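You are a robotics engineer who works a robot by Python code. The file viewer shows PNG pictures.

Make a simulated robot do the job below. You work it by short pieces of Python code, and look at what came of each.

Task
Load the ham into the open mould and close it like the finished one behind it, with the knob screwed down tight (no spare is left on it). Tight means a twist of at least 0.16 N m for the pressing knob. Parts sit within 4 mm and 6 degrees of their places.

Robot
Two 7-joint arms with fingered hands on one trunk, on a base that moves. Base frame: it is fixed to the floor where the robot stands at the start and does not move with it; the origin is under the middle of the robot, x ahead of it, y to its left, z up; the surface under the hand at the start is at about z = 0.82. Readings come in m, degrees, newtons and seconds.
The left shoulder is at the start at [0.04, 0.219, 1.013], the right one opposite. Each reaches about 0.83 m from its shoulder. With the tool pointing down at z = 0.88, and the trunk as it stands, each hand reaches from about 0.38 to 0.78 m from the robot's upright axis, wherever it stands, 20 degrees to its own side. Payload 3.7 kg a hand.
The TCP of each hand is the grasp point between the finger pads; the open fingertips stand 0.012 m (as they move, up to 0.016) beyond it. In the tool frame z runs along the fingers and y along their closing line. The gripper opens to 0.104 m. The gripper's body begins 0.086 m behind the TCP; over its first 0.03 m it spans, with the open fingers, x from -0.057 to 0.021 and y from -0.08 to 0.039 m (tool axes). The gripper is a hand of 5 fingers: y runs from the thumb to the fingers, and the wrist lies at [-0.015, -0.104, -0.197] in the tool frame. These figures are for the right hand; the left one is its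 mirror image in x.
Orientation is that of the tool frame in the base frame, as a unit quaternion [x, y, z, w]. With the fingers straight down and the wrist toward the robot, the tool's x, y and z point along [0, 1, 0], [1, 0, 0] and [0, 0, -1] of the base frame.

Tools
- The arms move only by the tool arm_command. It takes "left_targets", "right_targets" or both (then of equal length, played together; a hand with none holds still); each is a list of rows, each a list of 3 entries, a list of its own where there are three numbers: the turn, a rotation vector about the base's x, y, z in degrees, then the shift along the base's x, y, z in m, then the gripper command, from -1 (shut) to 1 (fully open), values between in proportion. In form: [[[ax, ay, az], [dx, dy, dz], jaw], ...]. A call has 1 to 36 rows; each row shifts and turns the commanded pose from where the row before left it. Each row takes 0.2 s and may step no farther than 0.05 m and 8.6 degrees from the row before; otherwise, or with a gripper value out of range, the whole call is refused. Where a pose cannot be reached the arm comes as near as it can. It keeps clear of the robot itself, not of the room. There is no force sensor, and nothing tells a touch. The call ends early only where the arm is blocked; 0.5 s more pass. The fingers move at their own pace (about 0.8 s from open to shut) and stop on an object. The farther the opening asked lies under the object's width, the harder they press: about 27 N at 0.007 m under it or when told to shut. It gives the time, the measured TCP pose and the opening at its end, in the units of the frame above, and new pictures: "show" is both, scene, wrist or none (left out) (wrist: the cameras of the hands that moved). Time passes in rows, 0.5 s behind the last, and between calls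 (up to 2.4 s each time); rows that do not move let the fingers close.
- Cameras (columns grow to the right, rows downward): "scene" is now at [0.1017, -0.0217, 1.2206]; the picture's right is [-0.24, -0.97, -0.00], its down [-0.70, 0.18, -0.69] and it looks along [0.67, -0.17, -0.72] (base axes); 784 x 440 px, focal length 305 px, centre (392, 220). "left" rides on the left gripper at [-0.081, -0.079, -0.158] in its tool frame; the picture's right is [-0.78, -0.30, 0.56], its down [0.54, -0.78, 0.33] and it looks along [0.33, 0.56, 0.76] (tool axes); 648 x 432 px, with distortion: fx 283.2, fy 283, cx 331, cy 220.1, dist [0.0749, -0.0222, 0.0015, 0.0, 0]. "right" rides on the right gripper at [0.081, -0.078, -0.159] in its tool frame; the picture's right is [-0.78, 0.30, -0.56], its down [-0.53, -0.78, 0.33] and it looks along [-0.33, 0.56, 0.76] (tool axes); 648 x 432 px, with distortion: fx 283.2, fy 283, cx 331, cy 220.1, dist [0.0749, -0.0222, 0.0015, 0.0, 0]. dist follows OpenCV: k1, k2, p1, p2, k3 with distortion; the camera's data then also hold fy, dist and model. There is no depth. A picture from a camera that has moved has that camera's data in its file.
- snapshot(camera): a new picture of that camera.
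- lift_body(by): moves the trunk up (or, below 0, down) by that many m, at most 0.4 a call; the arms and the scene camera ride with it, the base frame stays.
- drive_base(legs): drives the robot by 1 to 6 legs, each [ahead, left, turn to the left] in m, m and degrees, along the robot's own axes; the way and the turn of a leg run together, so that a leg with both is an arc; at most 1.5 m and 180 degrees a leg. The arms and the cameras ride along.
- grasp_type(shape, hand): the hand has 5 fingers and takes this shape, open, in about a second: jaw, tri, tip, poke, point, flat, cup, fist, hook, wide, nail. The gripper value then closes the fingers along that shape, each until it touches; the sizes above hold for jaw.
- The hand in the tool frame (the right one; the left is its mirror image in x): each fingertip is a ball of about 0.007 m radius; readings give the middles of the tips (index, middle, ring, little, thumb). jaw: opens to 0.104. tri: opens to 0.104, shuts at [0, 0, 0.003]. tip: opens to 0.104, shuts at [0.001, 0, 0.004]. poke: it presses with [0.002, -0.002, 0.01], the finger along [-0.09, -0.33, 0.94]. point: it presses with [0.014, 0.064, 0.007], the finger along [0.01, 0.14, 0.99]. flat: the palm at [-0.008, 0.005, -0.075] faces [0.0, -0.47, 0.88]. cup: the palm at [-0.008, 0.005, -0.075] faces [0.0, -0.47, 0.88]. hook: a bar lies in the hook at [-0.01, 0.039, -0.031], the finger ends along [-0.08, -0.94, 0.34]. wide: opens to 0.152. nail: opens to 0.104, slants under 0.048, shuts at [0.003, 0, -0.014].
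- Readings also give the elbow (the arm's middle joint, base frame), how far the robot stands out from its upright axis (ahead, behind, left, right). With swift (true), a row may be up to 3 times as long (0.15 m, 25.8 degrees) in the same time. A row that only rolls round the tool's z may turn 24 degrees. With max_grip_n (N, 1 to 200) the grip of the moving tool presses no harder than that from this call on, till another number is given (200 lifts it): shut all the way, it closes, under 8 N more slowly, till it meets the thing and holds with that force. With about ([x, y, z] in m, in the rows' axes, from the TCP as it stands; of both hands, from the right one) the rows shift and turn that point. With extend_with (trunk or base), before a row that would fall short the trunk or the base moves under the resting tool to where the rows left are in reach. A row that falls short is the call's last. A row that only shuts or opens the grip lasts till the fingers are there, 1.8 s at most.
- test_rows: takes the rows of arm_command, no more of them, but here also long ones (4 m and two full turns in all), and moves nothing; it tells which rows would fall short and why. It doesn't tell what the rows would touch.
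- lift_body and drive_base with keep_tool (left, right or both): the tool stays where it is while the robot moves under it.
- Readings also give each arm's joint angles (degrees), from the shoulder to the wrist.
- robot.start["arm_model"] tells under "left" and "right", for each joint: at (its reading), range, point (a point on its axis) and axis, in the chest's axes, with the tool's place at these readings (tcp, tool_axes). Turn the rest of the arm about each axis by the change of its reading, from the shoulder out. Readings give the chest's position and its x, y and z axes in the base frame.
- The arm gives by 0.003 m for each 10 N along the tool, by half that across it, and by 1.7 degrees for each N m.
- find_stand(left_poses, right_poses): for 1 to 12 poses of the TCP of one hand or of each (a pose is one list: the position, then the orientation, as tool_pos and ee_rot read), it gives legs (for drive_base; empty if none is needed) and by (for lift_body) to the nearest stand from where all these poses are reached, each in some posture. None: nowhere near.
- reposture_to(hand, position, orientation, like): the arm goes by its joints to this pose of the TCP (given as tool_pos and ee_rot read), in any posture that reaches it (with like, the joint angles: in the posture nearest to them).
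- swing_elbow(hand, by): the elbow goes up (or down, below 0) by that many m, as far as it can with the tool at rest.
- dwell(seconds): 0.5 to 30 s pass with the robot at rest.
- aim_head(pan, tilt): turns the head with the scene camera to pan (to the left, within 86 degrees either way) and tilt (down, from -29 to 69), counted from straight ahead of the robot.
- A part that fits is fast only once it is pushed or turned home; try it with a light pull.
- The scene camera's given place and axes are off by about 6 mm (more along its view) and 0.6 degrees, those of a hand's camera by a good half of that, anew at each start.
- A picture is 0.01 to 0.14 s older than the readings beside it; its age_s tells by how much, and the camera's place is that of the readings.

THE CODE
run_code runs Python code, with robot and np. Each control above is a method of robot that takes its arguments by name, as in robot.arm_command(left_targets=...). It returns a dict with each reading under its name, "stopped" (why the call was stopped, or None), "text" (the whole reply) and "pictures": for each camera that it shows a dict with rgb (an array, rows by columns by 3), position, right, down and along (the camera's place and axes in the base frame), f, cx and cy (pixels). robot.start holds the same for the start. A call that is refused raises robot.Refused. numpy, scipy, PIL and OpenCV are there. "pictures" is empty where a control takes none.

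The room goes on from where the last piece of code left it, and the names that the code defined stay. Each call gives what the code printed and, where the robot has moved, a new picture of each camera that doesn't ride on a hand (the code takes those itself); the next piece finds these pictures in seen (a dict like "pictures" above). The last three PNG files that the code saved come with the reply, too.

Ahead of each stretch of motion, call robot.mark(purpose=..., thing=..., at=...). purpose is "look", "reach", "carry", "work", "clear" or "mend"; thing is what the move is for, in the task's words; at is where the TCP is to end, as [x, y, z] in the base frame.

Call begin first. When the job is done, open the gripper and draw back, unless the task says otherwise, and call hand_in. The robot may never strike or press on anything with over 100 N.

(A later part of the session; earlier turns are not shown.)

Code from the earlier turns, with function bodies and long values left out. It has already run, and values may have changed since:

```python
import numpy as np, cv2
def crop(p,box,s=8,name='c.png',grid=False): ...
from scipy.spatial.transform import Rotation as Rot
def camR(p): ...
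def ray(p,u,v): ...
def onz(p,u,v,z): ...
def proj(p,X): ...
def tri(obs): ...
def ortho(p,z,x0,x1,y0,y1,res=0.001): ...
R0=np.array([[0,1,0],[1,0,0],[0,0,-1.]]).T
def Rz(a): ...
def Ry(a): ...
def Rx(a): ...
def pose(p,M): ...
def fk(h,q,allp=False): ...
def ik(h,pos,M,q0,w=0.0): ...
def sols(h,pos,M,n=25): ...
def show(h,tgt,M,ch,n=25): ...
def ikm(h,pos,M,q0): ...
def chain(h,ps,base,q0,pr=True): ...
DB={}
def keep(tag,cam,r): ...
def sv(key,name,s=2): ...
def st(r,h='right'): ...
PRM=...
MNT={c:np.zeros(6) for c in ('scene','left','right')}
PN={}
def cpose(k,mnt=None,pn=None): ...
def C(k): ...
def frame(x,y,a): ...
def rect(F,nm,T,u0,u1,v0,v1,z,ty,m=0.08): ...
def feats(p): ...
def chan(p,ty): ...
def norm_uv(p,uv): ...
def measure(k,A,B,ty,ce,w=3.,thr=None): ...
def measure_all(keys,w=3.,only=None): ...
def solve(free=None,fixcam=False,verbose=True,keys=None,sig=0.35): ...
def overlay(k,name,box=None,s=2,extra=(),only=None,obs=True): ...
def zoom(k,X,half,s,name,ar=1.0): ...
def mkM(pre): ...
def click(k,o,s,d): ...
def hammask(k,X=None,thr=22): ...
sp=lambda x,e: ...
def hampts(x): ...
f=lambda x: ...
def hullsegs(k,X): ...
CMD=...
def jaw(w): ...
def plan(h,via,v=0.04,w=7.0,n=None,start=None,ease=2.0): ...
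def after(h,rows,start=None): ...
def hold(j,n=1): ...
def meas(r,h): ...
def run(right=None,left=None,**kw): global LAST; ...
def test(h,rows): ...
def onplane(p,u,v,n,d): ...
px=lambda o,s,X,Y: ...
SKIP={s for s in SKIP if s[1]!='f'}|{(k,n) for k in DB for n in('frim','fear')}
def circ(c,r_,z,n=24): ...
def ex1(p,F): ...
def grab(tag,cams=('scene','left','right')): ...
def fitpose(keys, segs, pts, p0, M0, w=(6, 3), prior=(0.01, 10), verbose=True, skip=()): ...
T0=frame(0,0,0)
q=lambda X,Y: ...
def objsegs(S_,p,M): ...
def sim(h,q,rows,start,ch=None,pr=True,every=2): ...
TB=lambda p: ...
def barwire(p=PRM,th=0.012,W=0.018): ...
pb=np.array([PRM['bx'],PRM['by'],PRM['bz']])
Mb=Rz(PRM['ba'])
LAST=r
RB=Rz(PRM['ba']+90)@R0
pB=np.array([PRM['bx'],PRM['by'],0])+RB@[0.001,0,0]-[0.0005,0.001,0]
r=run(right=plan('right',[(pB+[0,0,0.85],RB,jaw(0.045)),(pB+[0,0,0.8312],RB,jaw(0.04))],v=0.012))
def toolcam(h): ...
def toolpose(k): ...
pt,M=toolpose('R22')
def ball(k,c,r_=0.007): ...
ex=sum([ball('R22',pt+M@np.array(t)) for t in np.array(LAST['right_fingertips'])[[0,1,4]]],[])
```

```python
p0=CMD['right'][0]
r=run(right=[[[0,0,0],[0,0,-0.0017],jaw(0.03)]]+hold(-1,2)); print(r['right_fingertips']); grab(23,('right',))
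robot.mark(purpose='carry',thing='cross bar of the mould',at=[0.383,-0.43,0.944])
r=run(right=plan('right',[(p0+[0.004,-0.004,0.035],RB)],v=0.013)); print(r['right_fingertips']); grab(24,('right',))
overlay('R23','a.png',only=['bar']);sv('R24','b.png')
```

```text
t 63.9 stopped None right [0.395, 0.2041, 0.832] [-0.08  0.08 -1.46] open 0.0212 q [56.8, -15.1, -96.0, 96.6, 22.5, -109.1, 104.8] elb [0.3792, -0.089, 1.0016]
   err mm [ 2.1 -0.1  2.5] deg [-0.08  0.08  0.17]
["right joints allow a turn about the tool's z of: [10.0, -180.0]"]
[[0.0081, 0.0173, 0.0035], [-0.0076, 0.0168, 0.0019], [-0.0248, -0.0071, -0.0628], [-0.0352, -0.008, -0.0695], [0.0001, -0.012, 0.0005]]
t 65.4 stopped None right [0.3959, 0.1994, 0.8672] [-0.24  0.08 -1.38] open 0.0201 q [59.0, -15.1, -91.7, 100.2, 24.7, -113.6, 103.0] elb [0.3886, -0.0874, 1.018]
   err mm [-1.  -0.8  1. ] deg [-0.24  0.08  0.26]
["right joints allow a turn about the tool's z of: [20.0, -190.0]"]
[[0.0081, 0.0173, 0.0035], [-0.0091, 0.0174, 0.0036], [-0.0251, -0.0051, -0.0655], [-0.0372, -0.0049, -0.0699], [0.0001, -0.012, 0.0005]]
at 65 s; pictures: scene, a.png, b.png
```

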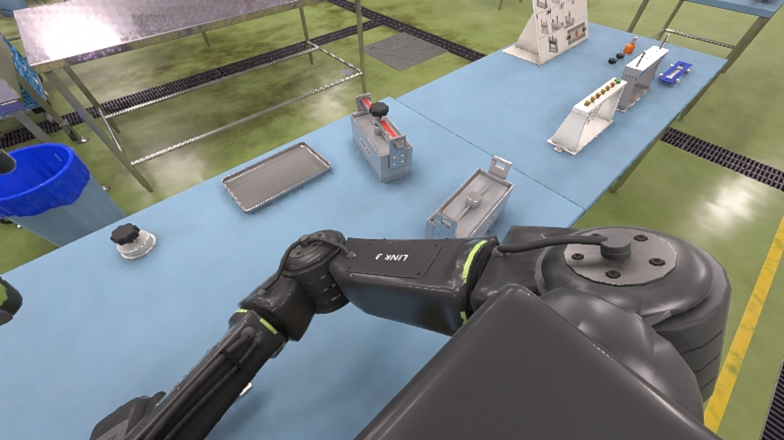

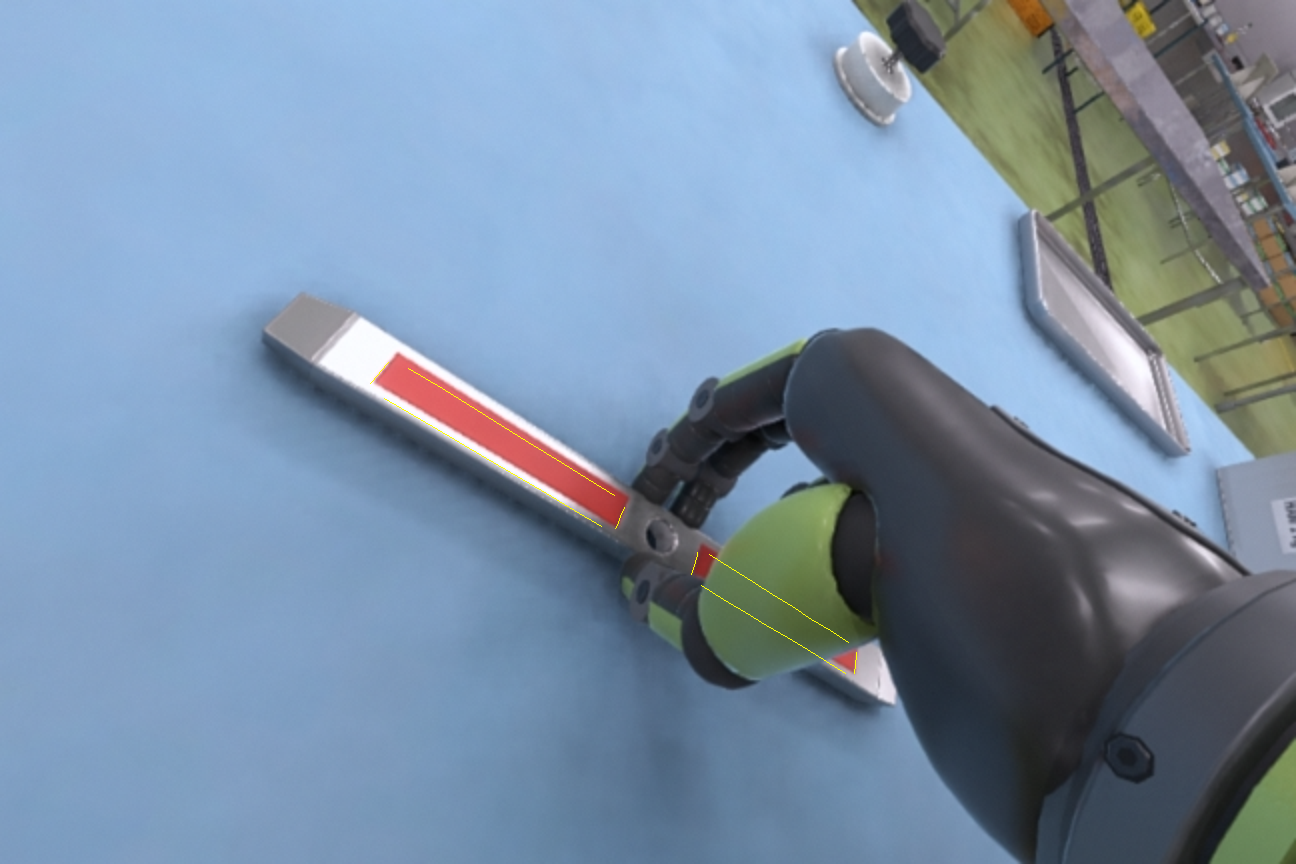

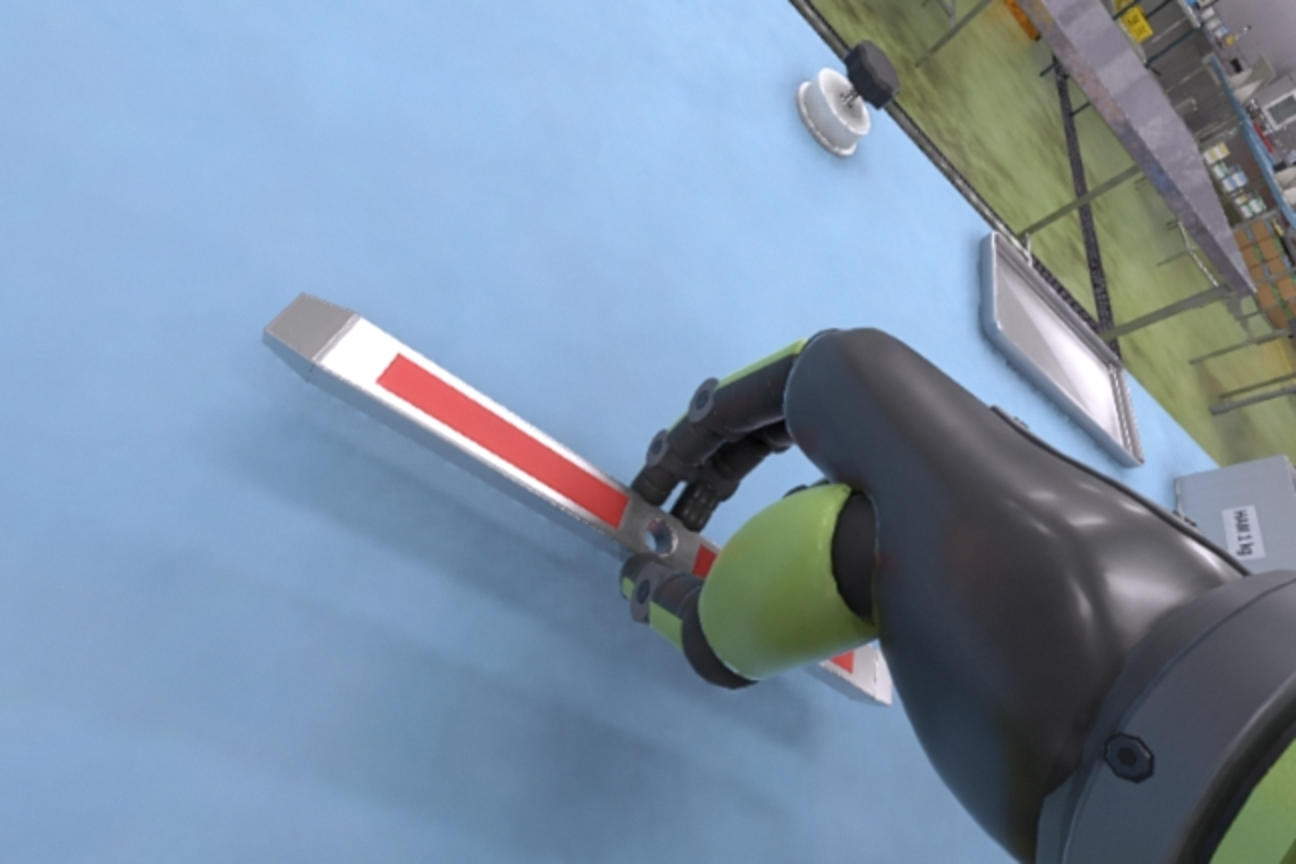

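```python
BS={}
rect(BS,'A',T0,PRM['br0'],PRM['br1'],-PRM['brw']/2,PRM['brw']/2,0,'red',0.06)
rect(BS,'B',T0,-PRM['br1'],-PRM['br0'],-PRM['brw']/2,PRM['brw']/2,0,'red',0.06)
# short pieces of stripe A that stay in sight of the hand camera
w_=PRM['brw']/2; ceA=np.array([0.057,0,0])
for nm,u0,u1,v in(('A1',0.0175,0.024,w_),('A2',0.0175,0.024,-w_),('A3',0.086,0.096,-w_)):
    BS[nm]=(np.array([u0,v,0]),np.array([u1,v,0]),'red',np.array([(u0+u1)/2,0,0]))
MBT=R0.T@Rz(-90)   # bar axes in the tool frame, nominal
def barinhand(k,p0=(0,0.001,0.001),M0=None,verbose=True,w=(6,3)):
    pt,M=toolpose(k)
    p,Mo=fitpose([k],BS,[],pt+M@np.array(p0),M@(MBT if M0 is None else M0),w=w,prior=(0.005,4),verbose=verbose,skip={(k,'A+v'),(k,'A-v')})
    pi,Mi=M.T@(p-pt),M.T@Mo
    print(k,'in tool',pi,'rot about tool axes',Rot.from_matrix(Mi@MBT.T).as_rotvec(degrees=True),'tips',pi+Mi@[-0.125,0,-0.006],pi+Mi@[0.125,0,-0.006])
    return pi,Mi,p,Mo
for k in('R22','R23','R24'): pi,Mi,p,Mo=barinhand(k)
overlay('R24','a.png',(120,135,460,365),4,[(p+Mo@a,p+Mo@b) for a,b in barwire()],only=[])
overlay('R24','b.png',(120,135,230,215),12,only=[])
```

```text
[('R22', 'A+u'), ('R22', 'A-u'), ('R22', 'B+v'), ('R22', 'B-v'), ('R22', 'B+u'), ('R22', 'B-u'), ('R22', 'A1'), ('R22', 'A2'), ('R22', 'A3')] res [ 0.   0.1 -0.  -0.4  0.1 -0.1  0.2 -0.1  0.4 -0.   0.1 -0.1 -0.2 -0.1
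 -0.   0.1  0.5 -0.2] shift [-1.08 -0.1  -0.16  0.07 -1.36 -0.31] sd [0.15 0.1  0.26 0.2  1.49 0.12]
R22 in tool [-0.0001 -0.0001  0.0012] rot about tool axes [-1.3603  0.1004  0.3128] tips [0.1249 0.0007 0.0069] [-0.1251 -0.0006  0.0074]
[('R23', 'A+u'), ('R23', 'A-u'), ('R23', 'B+v'), ('R23', 'B-v'), ('R23', 'B+u'), ('R23', 'B-u'), ('R23', 'A1'), ('R23', 'A2'), ('R23', 'A3')] res [-0.3  0.4 -0.1 -0.3  0.1  0.2  0.4  0.2  0.2  0.2 -0.  -0.  -0.3  0.1
 -0.6 -1.8  1.2  0.3] shift [ 0.79  0.24  1.17  0.21 -0.15 -0.37] sd [0.16 0.1  0.26 0.2  1.41 0.13]
R23 in tool [ 0.0003  0.0018 -0.0002] rot about tool axes [-0.1438  0.2095  0.3704] tips [0.1253 0.0026 0.0054] [-0.1247  0.001   0.0063]
[('R24', 'A+u'), ('R24', 'A-u'), ('R24', 'B+v'), ('R24', 'B-v'), ('R24', 'B+u'), ('R24', 'B-u'), ('R24', 'A1'), ('R24', 'A3')] res [-0.1  0.2  0.1 -0.5 -0.1  0.   0.2 -0.2  0.3 -0.1  0.  -0.1  0.  -0.2
  0.5 -0.3] shift [ 0.59 -0.1   0.51  0.82 -0.08 -0.37] sd [0.16 0.1  0.26 0.2  1.45 0.13]
R24 in tool [-0.0001  0.0016  0.0005] rot about tool axes [-0.0579  0.8204  0.3653] tips [0.125  0.0024 0.0047] [-0.125   0.0008  0.0083]
at 65 s; pictures: a.png, b.png
```

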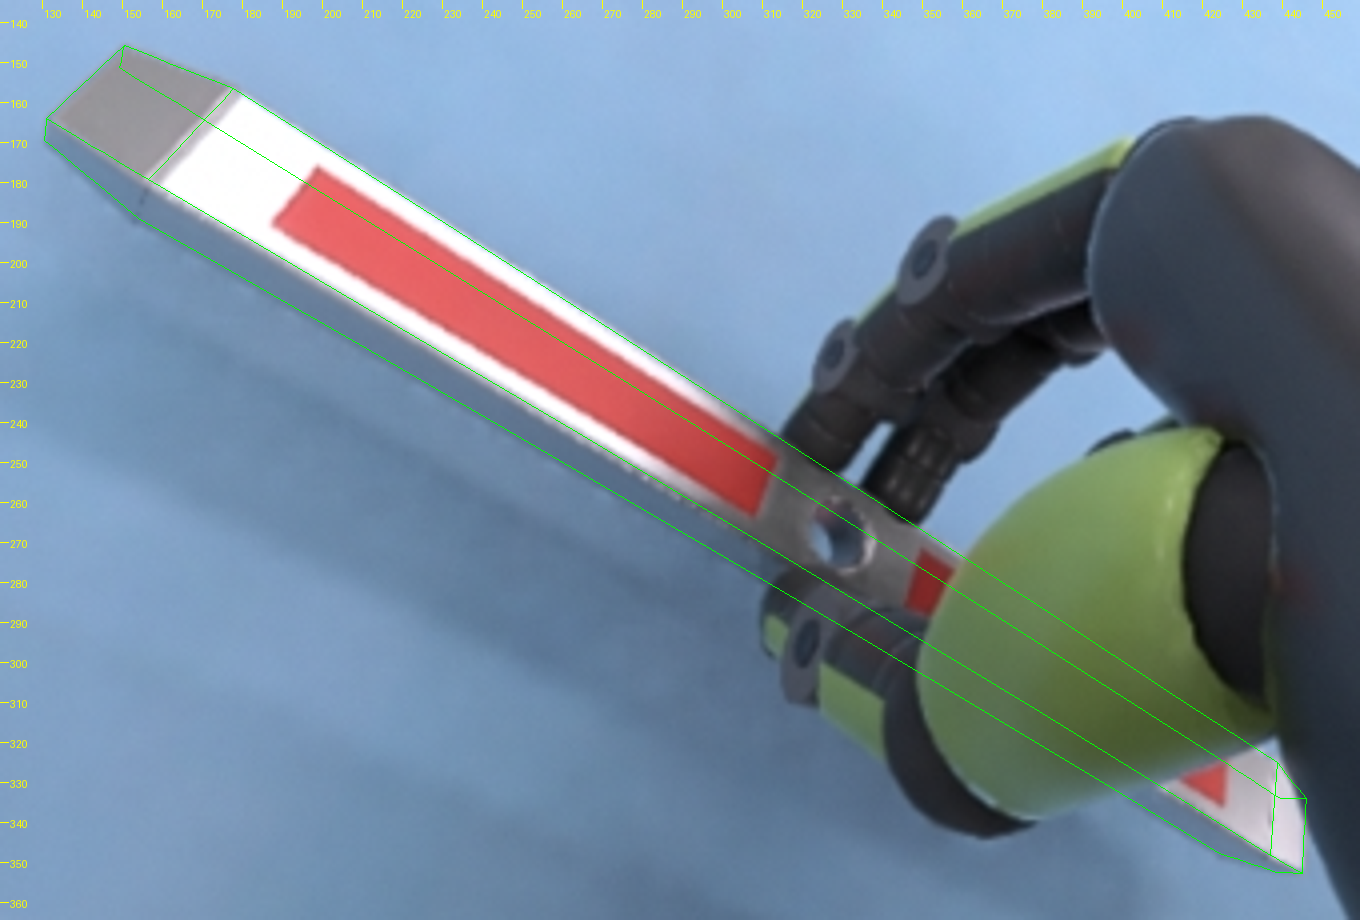

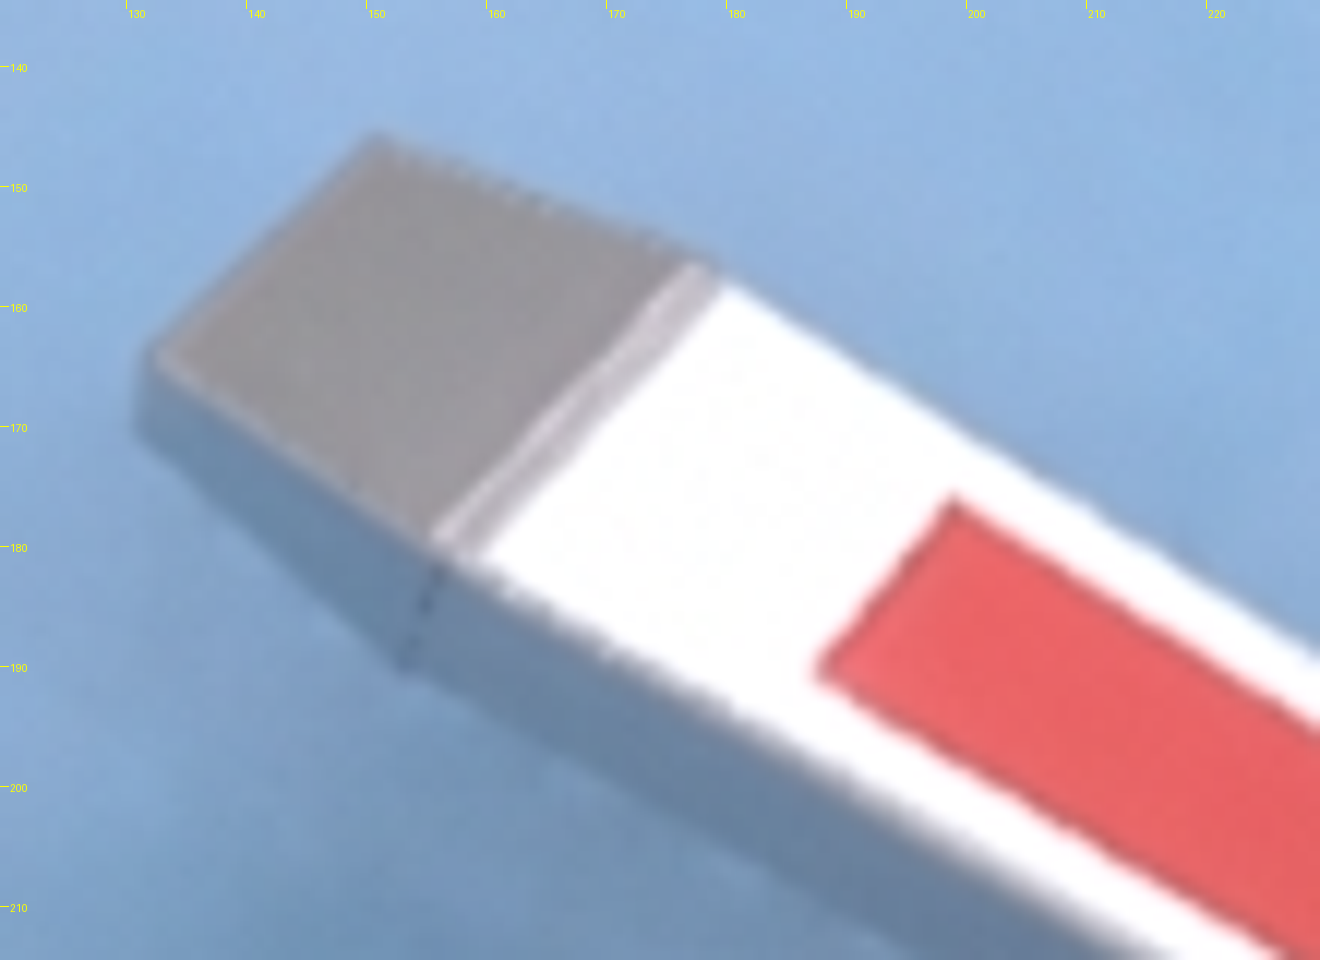

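```python
def earwire(pre='m',p=PRM):
    T=frame(p[pre+'x'],p[pre+'y'],p[pre+'a']);E=[]
    for s in(1,-1):
        us=[s*(p['eL']-p['et'])/2,s*(p['eL']+p['et'])/2]
        for u in us:
            for hw,z0,z1 in((p['eW']/2,p['mz'],p['ez']),(p['wW']/2,p['wz0'],p['wz1'])):
                c=[T(u,-hw,z0),T(u,-hw,z1),T(u,hw,z1),T(u,hw,z0)]; E+=list(zip(c,c[1:]+c[:1]))
        for z in(p['wz0'],p['wz1'],p['ez']):
            for v in(1,-1): E.append((T(us[0],v*p['eW']/2,z),T(us[1],v*p['eW']/2,z)))
    return E
overlay('R20','a.png',(140,112,240,232),9,earwire(),only=[])
overlay('R20','b.png',(140,112,240,232),9,only=[])
overlay('R12','c.png',(405,315,475,380),14,earwire(),only=[])
```

```text
at 65 s; pictures: a.png, b.png, c.png
```

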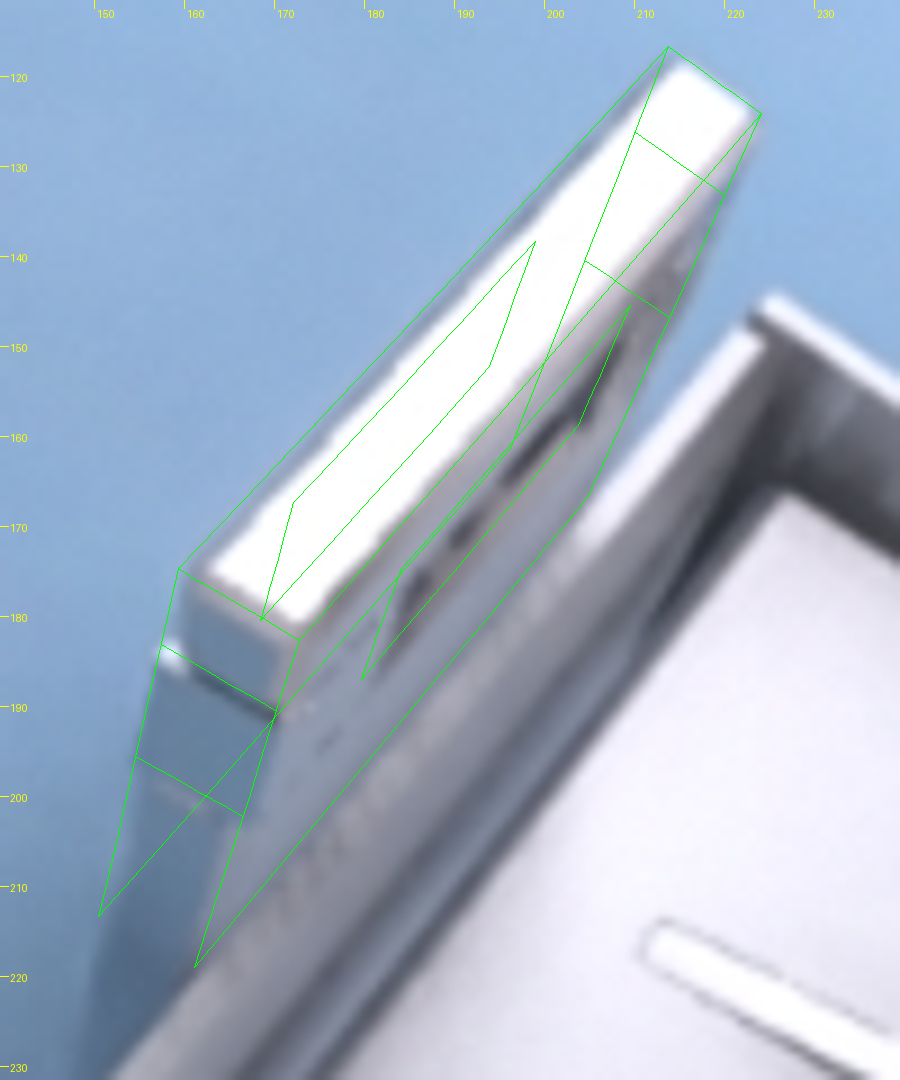

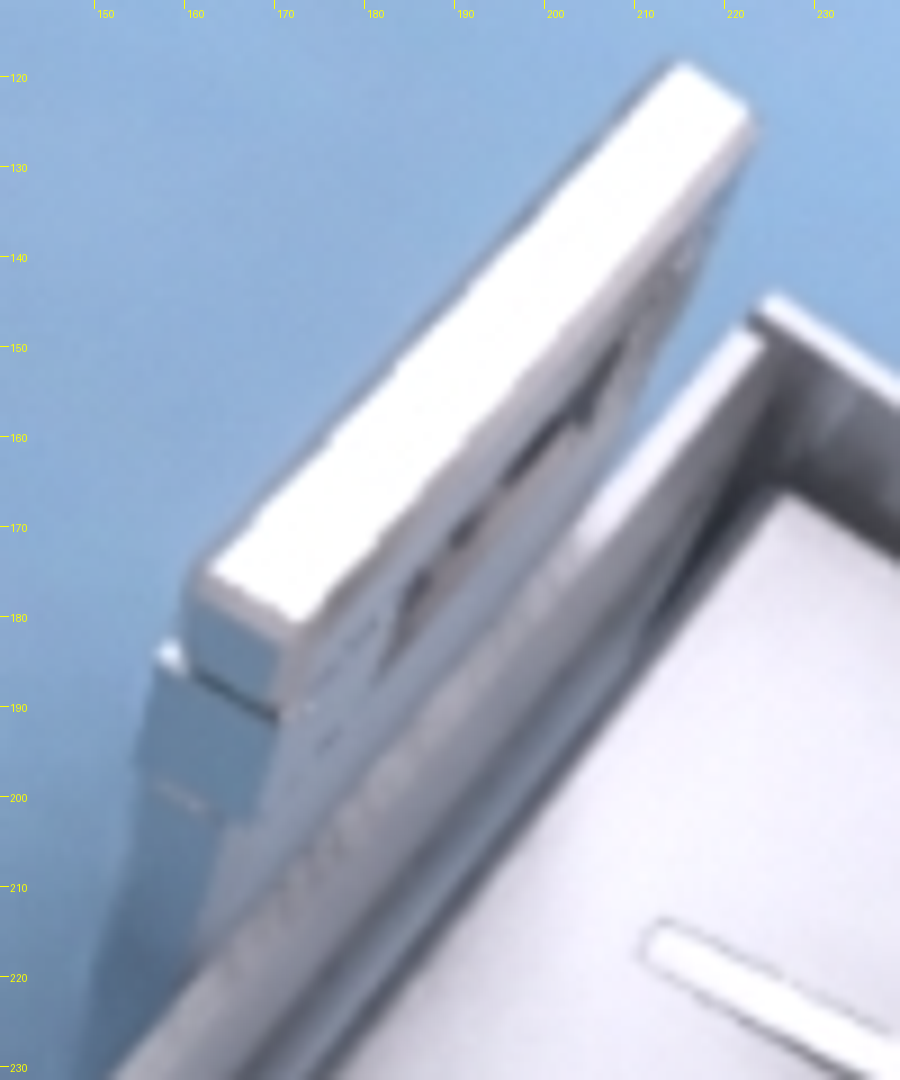

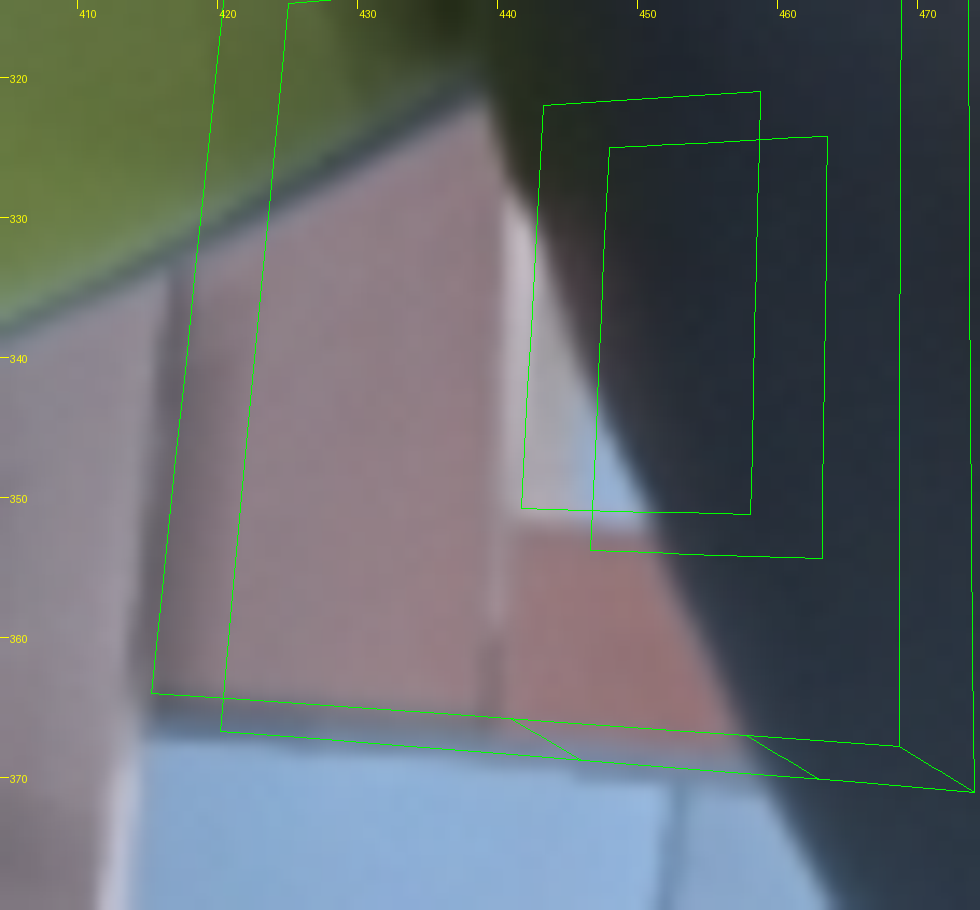

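```python
PRM['wz0'],PRM['wz1']=0.9295,0.9437
BI=(pi,Mi)
def mouldT(): return np.array([PRM['mx'],PRM['my'],0.]),Rz(PRM['ma'])
WZ=0.9366
def barpose(uc,pitch,dv=0,dz=0):
    # bar whose axis goes through the left window's middle, with its middle at uc along that axis (0 = mould's middle when level)
    o,Mm=mouldT(); Mb=Mm@Ry(-pitch); Wl=o+Mm@[-PRM['eL']/2,dv,WZ+dz]
    return Wl+Mb@[PRM['eL']/2+uc,0,0.006],Mb
def toolfor(pb,Mb):
    M=Mb@BI[1].T; return pb-M@BI[0],M
pT,MT=toolfor(*barpose(0.040,7.2)); print(pT,Rot.from_matrix(MT@R0.T).as_rotvec(degrees=True))
rows=plan('right',[([0.44,0.15,0.90],Rz(2)@R0),([0.52,-0.03,0.965],Rz(10)@R0),([0.49,-0.24,1.02],Rz(10)@R0),(pT+[0.012,0.012,0.055],MT),(pT+[0,0,0.004],MT)],v=0.036,ease=3)
o=sim('right',LAST['right_joint angles'],rows,CMD['right'])
test('right',rows)
```

```text
[ 0.386  -0.4679  0.9612] [-8.0134 -0.4848  8.4266]
0 [0.4  0.2  0.87] [  62  -14  -93  101   28 -112  106] 0.0 elb [ 0.4  -0.09  1.03] wr [0.3  0.18 1.07]
2 [0.43 0.16 0.89] [  66   -7  -89  107   31 -110  101] 0.0 elb [ 0.42 -0.13  1.05] wr [0.33 0.15 1.09]
4 [0.47 0.11 0.92] [  70    5  -85  115   35 -106   93] 0.0 elb [ 0.43 -0.2   1.06] wr [0.36 0.09 1.12]
6 [0.5  0.05 0.94] [  72   19  -80  120   40 -100   83] 0.0 elb [ 0.42 -0.27  1.08] wr [0.4  0.02 1.14]
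8 [ 0.52 -0.02  0.96] [ 74  32 -76 125  45 -94  75] 0.0 elb [ 0.4  -0.34  1.1 ] wr [ 0.42 -0.05  1.16]
10 [ 0.52 -0.09  0.98] [ 75  46 -71 130  52 -90  68] 0.0 elb [ 0.36 -0.4   1.12] wr [ 0.42 -0.12  1.18]
12 [ 0.51 -0.16  1.01] [ 75  61 -66 134  60 -84  60] 0.0 elb [ 0.3  -0.45  1.14] wr [ 0.41 -0.19  1.2 ]
14 [ 0.49 -0.22  1.02] [ 75  76 -63 134  69 -76  48] 0.0 elb [ 0.22 -0.49  1.16] wr [ 0.39 -0.26  1.22]
16 [ 0.47 -0.3   1.02] [ 73  92 -63 132  76 -66  34] 0.0 elb [ 0.14 -0.5   1.18] wr [ 0.37 -0.33  1.22]
18 [ 0.44 -0.38  1.02] [ 74 106 -67 130  83 -58  18] 0.0 elb [ 0.06 -0.49  1.2 ] wr [ 0.34 -0.39  1.22]
20 [ 0.41 -0.44  1.02] [ 75 116 -71 126  89 -54   3] 0.0 elb [ 0.01 -0.48  1.21] wr [ 0.31 -0.44  1.22]
22 [ 0.39 -0.46  0.99] [ 75 120 -78 124  91 -48  -5] 0.0 elb [-0.01 -0.47  1.21] wr [ 0.29 -0.47  1.19]
24 [ 0.39 -0.47  0.97] [ 75 121 -84 124  87 -42  -5] 0.0 elb [-0.01 -0.47  1.21] wr [ 0.28 -0.47  1.16]
25 rows: every row is in reach
right fingertips at the last pose, as now bent (base frame): [[0.402, -0.457, 0.961], [0.404, -0.475, 0.964], [0.383, -0.484, 1.033], [0.385, -0.495, 1.04], [0.374, -0.469, 0.964]]
at 65 s; pictures: scene
```

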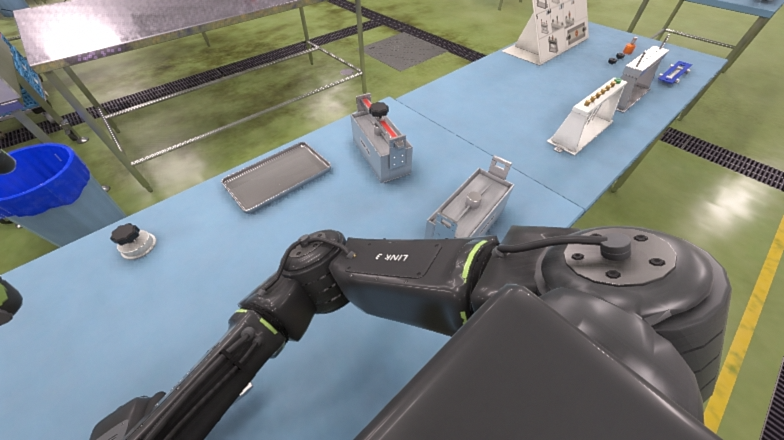

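```python
rows=plan('right',[([0.44,0.15,0.90],Rz(2)@R0),([0.52,-0.03,0.965],Rz(10)@R0),([0.49,-0.24,1.02],Rz(10)@R0),(pT+[0.012,0.012,0.055],MT),(pT+[0,0,0.012],MT)],v=0.036,ease=3)
r=run(right=rows); print(r['right_fingertips']); grab(25,('right','scene'))
pi,Mi,p,Mo=barinhand('R25',BI[0],BI[1])
bw=[(p+Mo@a,p+Mo@b) for a,b in barwire()]
overlay('R25','a.png',(60,60,480,400),3,bw+earwire(),only=['mrim']);overlay('S25','b.png',(410,110,540,280),6,bw+earwire(),only=['mrim'])
```

```text
t 71.5 stopped None right [0.3844, -0.4681, 0.9759] [-8.03 -0.41  8.52] open 0.0191 q [79.3, 120.7, -83.5, 125.0, 87.3, -47.5, -4.3] elb [-0.0127, -0.4714, 1.2036]
   err mm [-1.6 -0.2  2.7] deg [-0.03  0.08  0.09]
["right joints allow a turn about the tool's z of: [100.0, -130.0]"]
[[0.0085, 0.0164, 0.0025], [-0.0105, 0.0162, 0.0025], [-0.0251, -0.0051, -0.0655], [-0.0372, -0.0049, -0.0699], [0.0001, -0.012, 0.0005]]
[('R25', 'A+u'), ('R25', 'A-u'), ('R25', 'B+v'), ('R25', 'B-v'), ('R25', 'B+u'), ('R25', 'B-u'), ('R25', 'A1'), ('R25', 'A2'), ('R25', 'A3')] res [ 0.1  0.1 -0.2 -0.5 -0.1  0.1  0.9  0.7  0.3  0.3  0.  -0.1  0.3 -0.
 -5.6 -6.8  1.   1.5] shift [ 0.32 -0.74 -0.73 -1.15  1.72 -0.88] sd [0.18 0.11 0.25 0.26 1.41 0.24]
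R25 in tool [-0.0008  0.0018  0.0013] rot about tool axes [ 1.9081 -0.0671  0.9908] tips [0.1242 0.0038 0.0075] [-0.1257 -0.0006  0.0071]
at 71 s; pictures: scene, a.png, b.png
```

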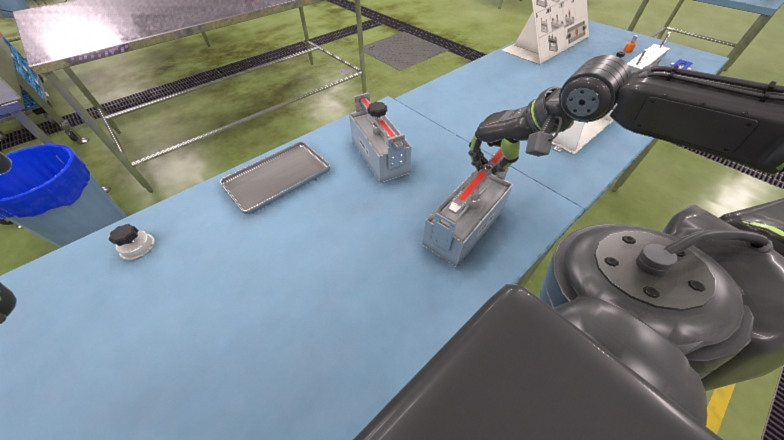

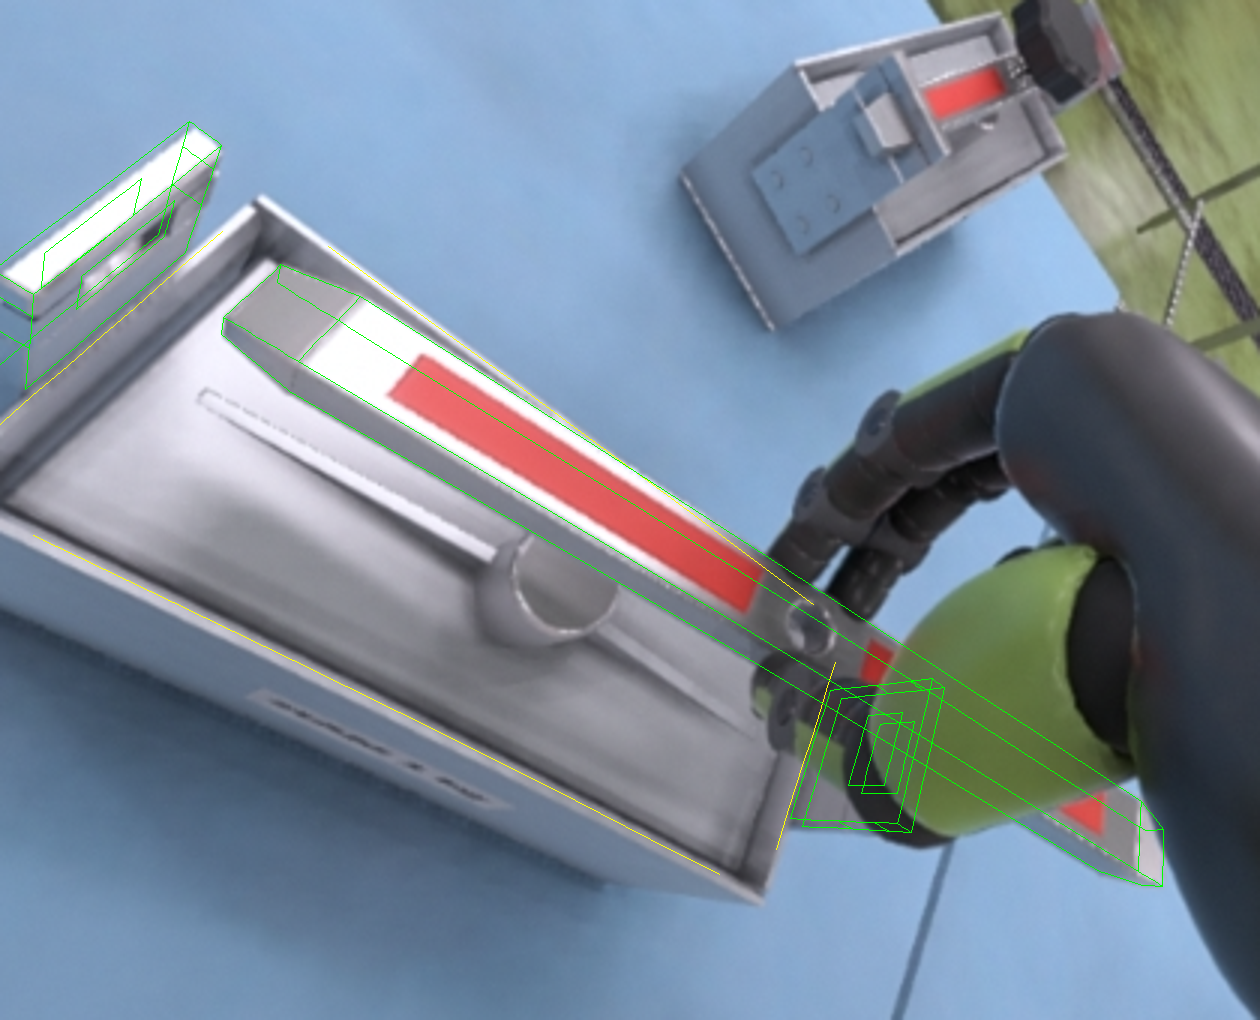

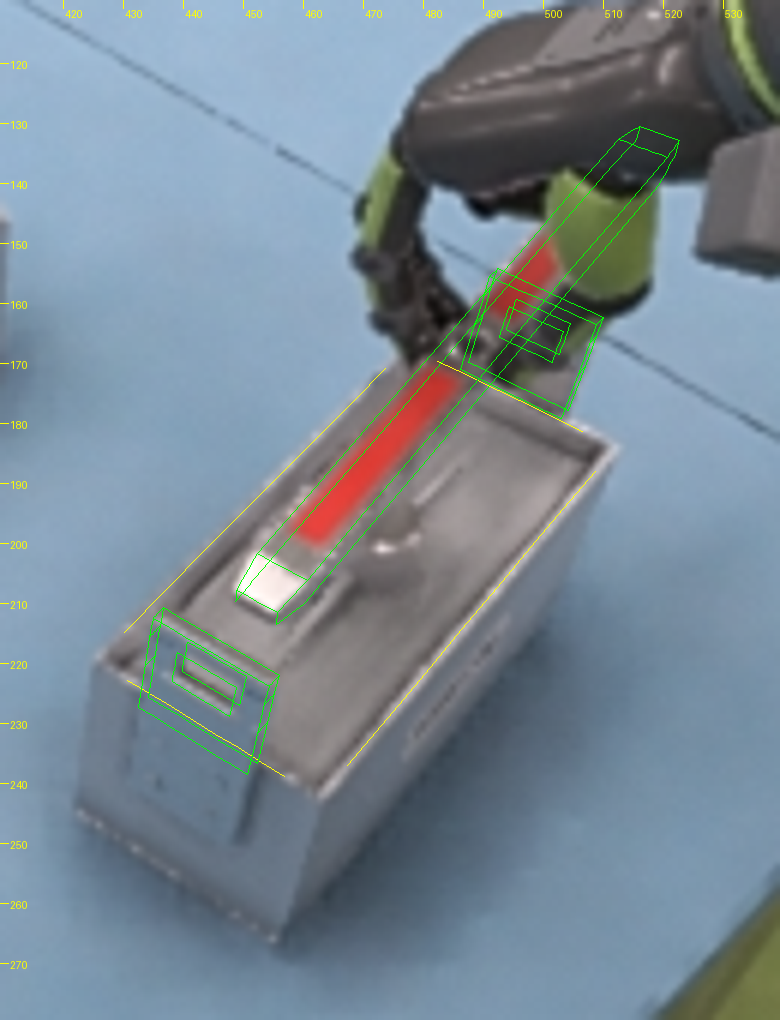

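```python
BS.pop('A2',None); BS['A3']=(np.array([0.078,-w_,0]),np.array([0.096,-w_,0]),'red',np.array([0.087,0,0]))
overlay('R25','a.png',(40,90,190,250),7,only=[])
overlay('R25','b.png',(290,270,460,380),8,only=[])
overlay('S25','c.png',(420,185,480,250),16,only=[])
```

```text
at 71 s; pictures: a.png, b.png, c.png
```

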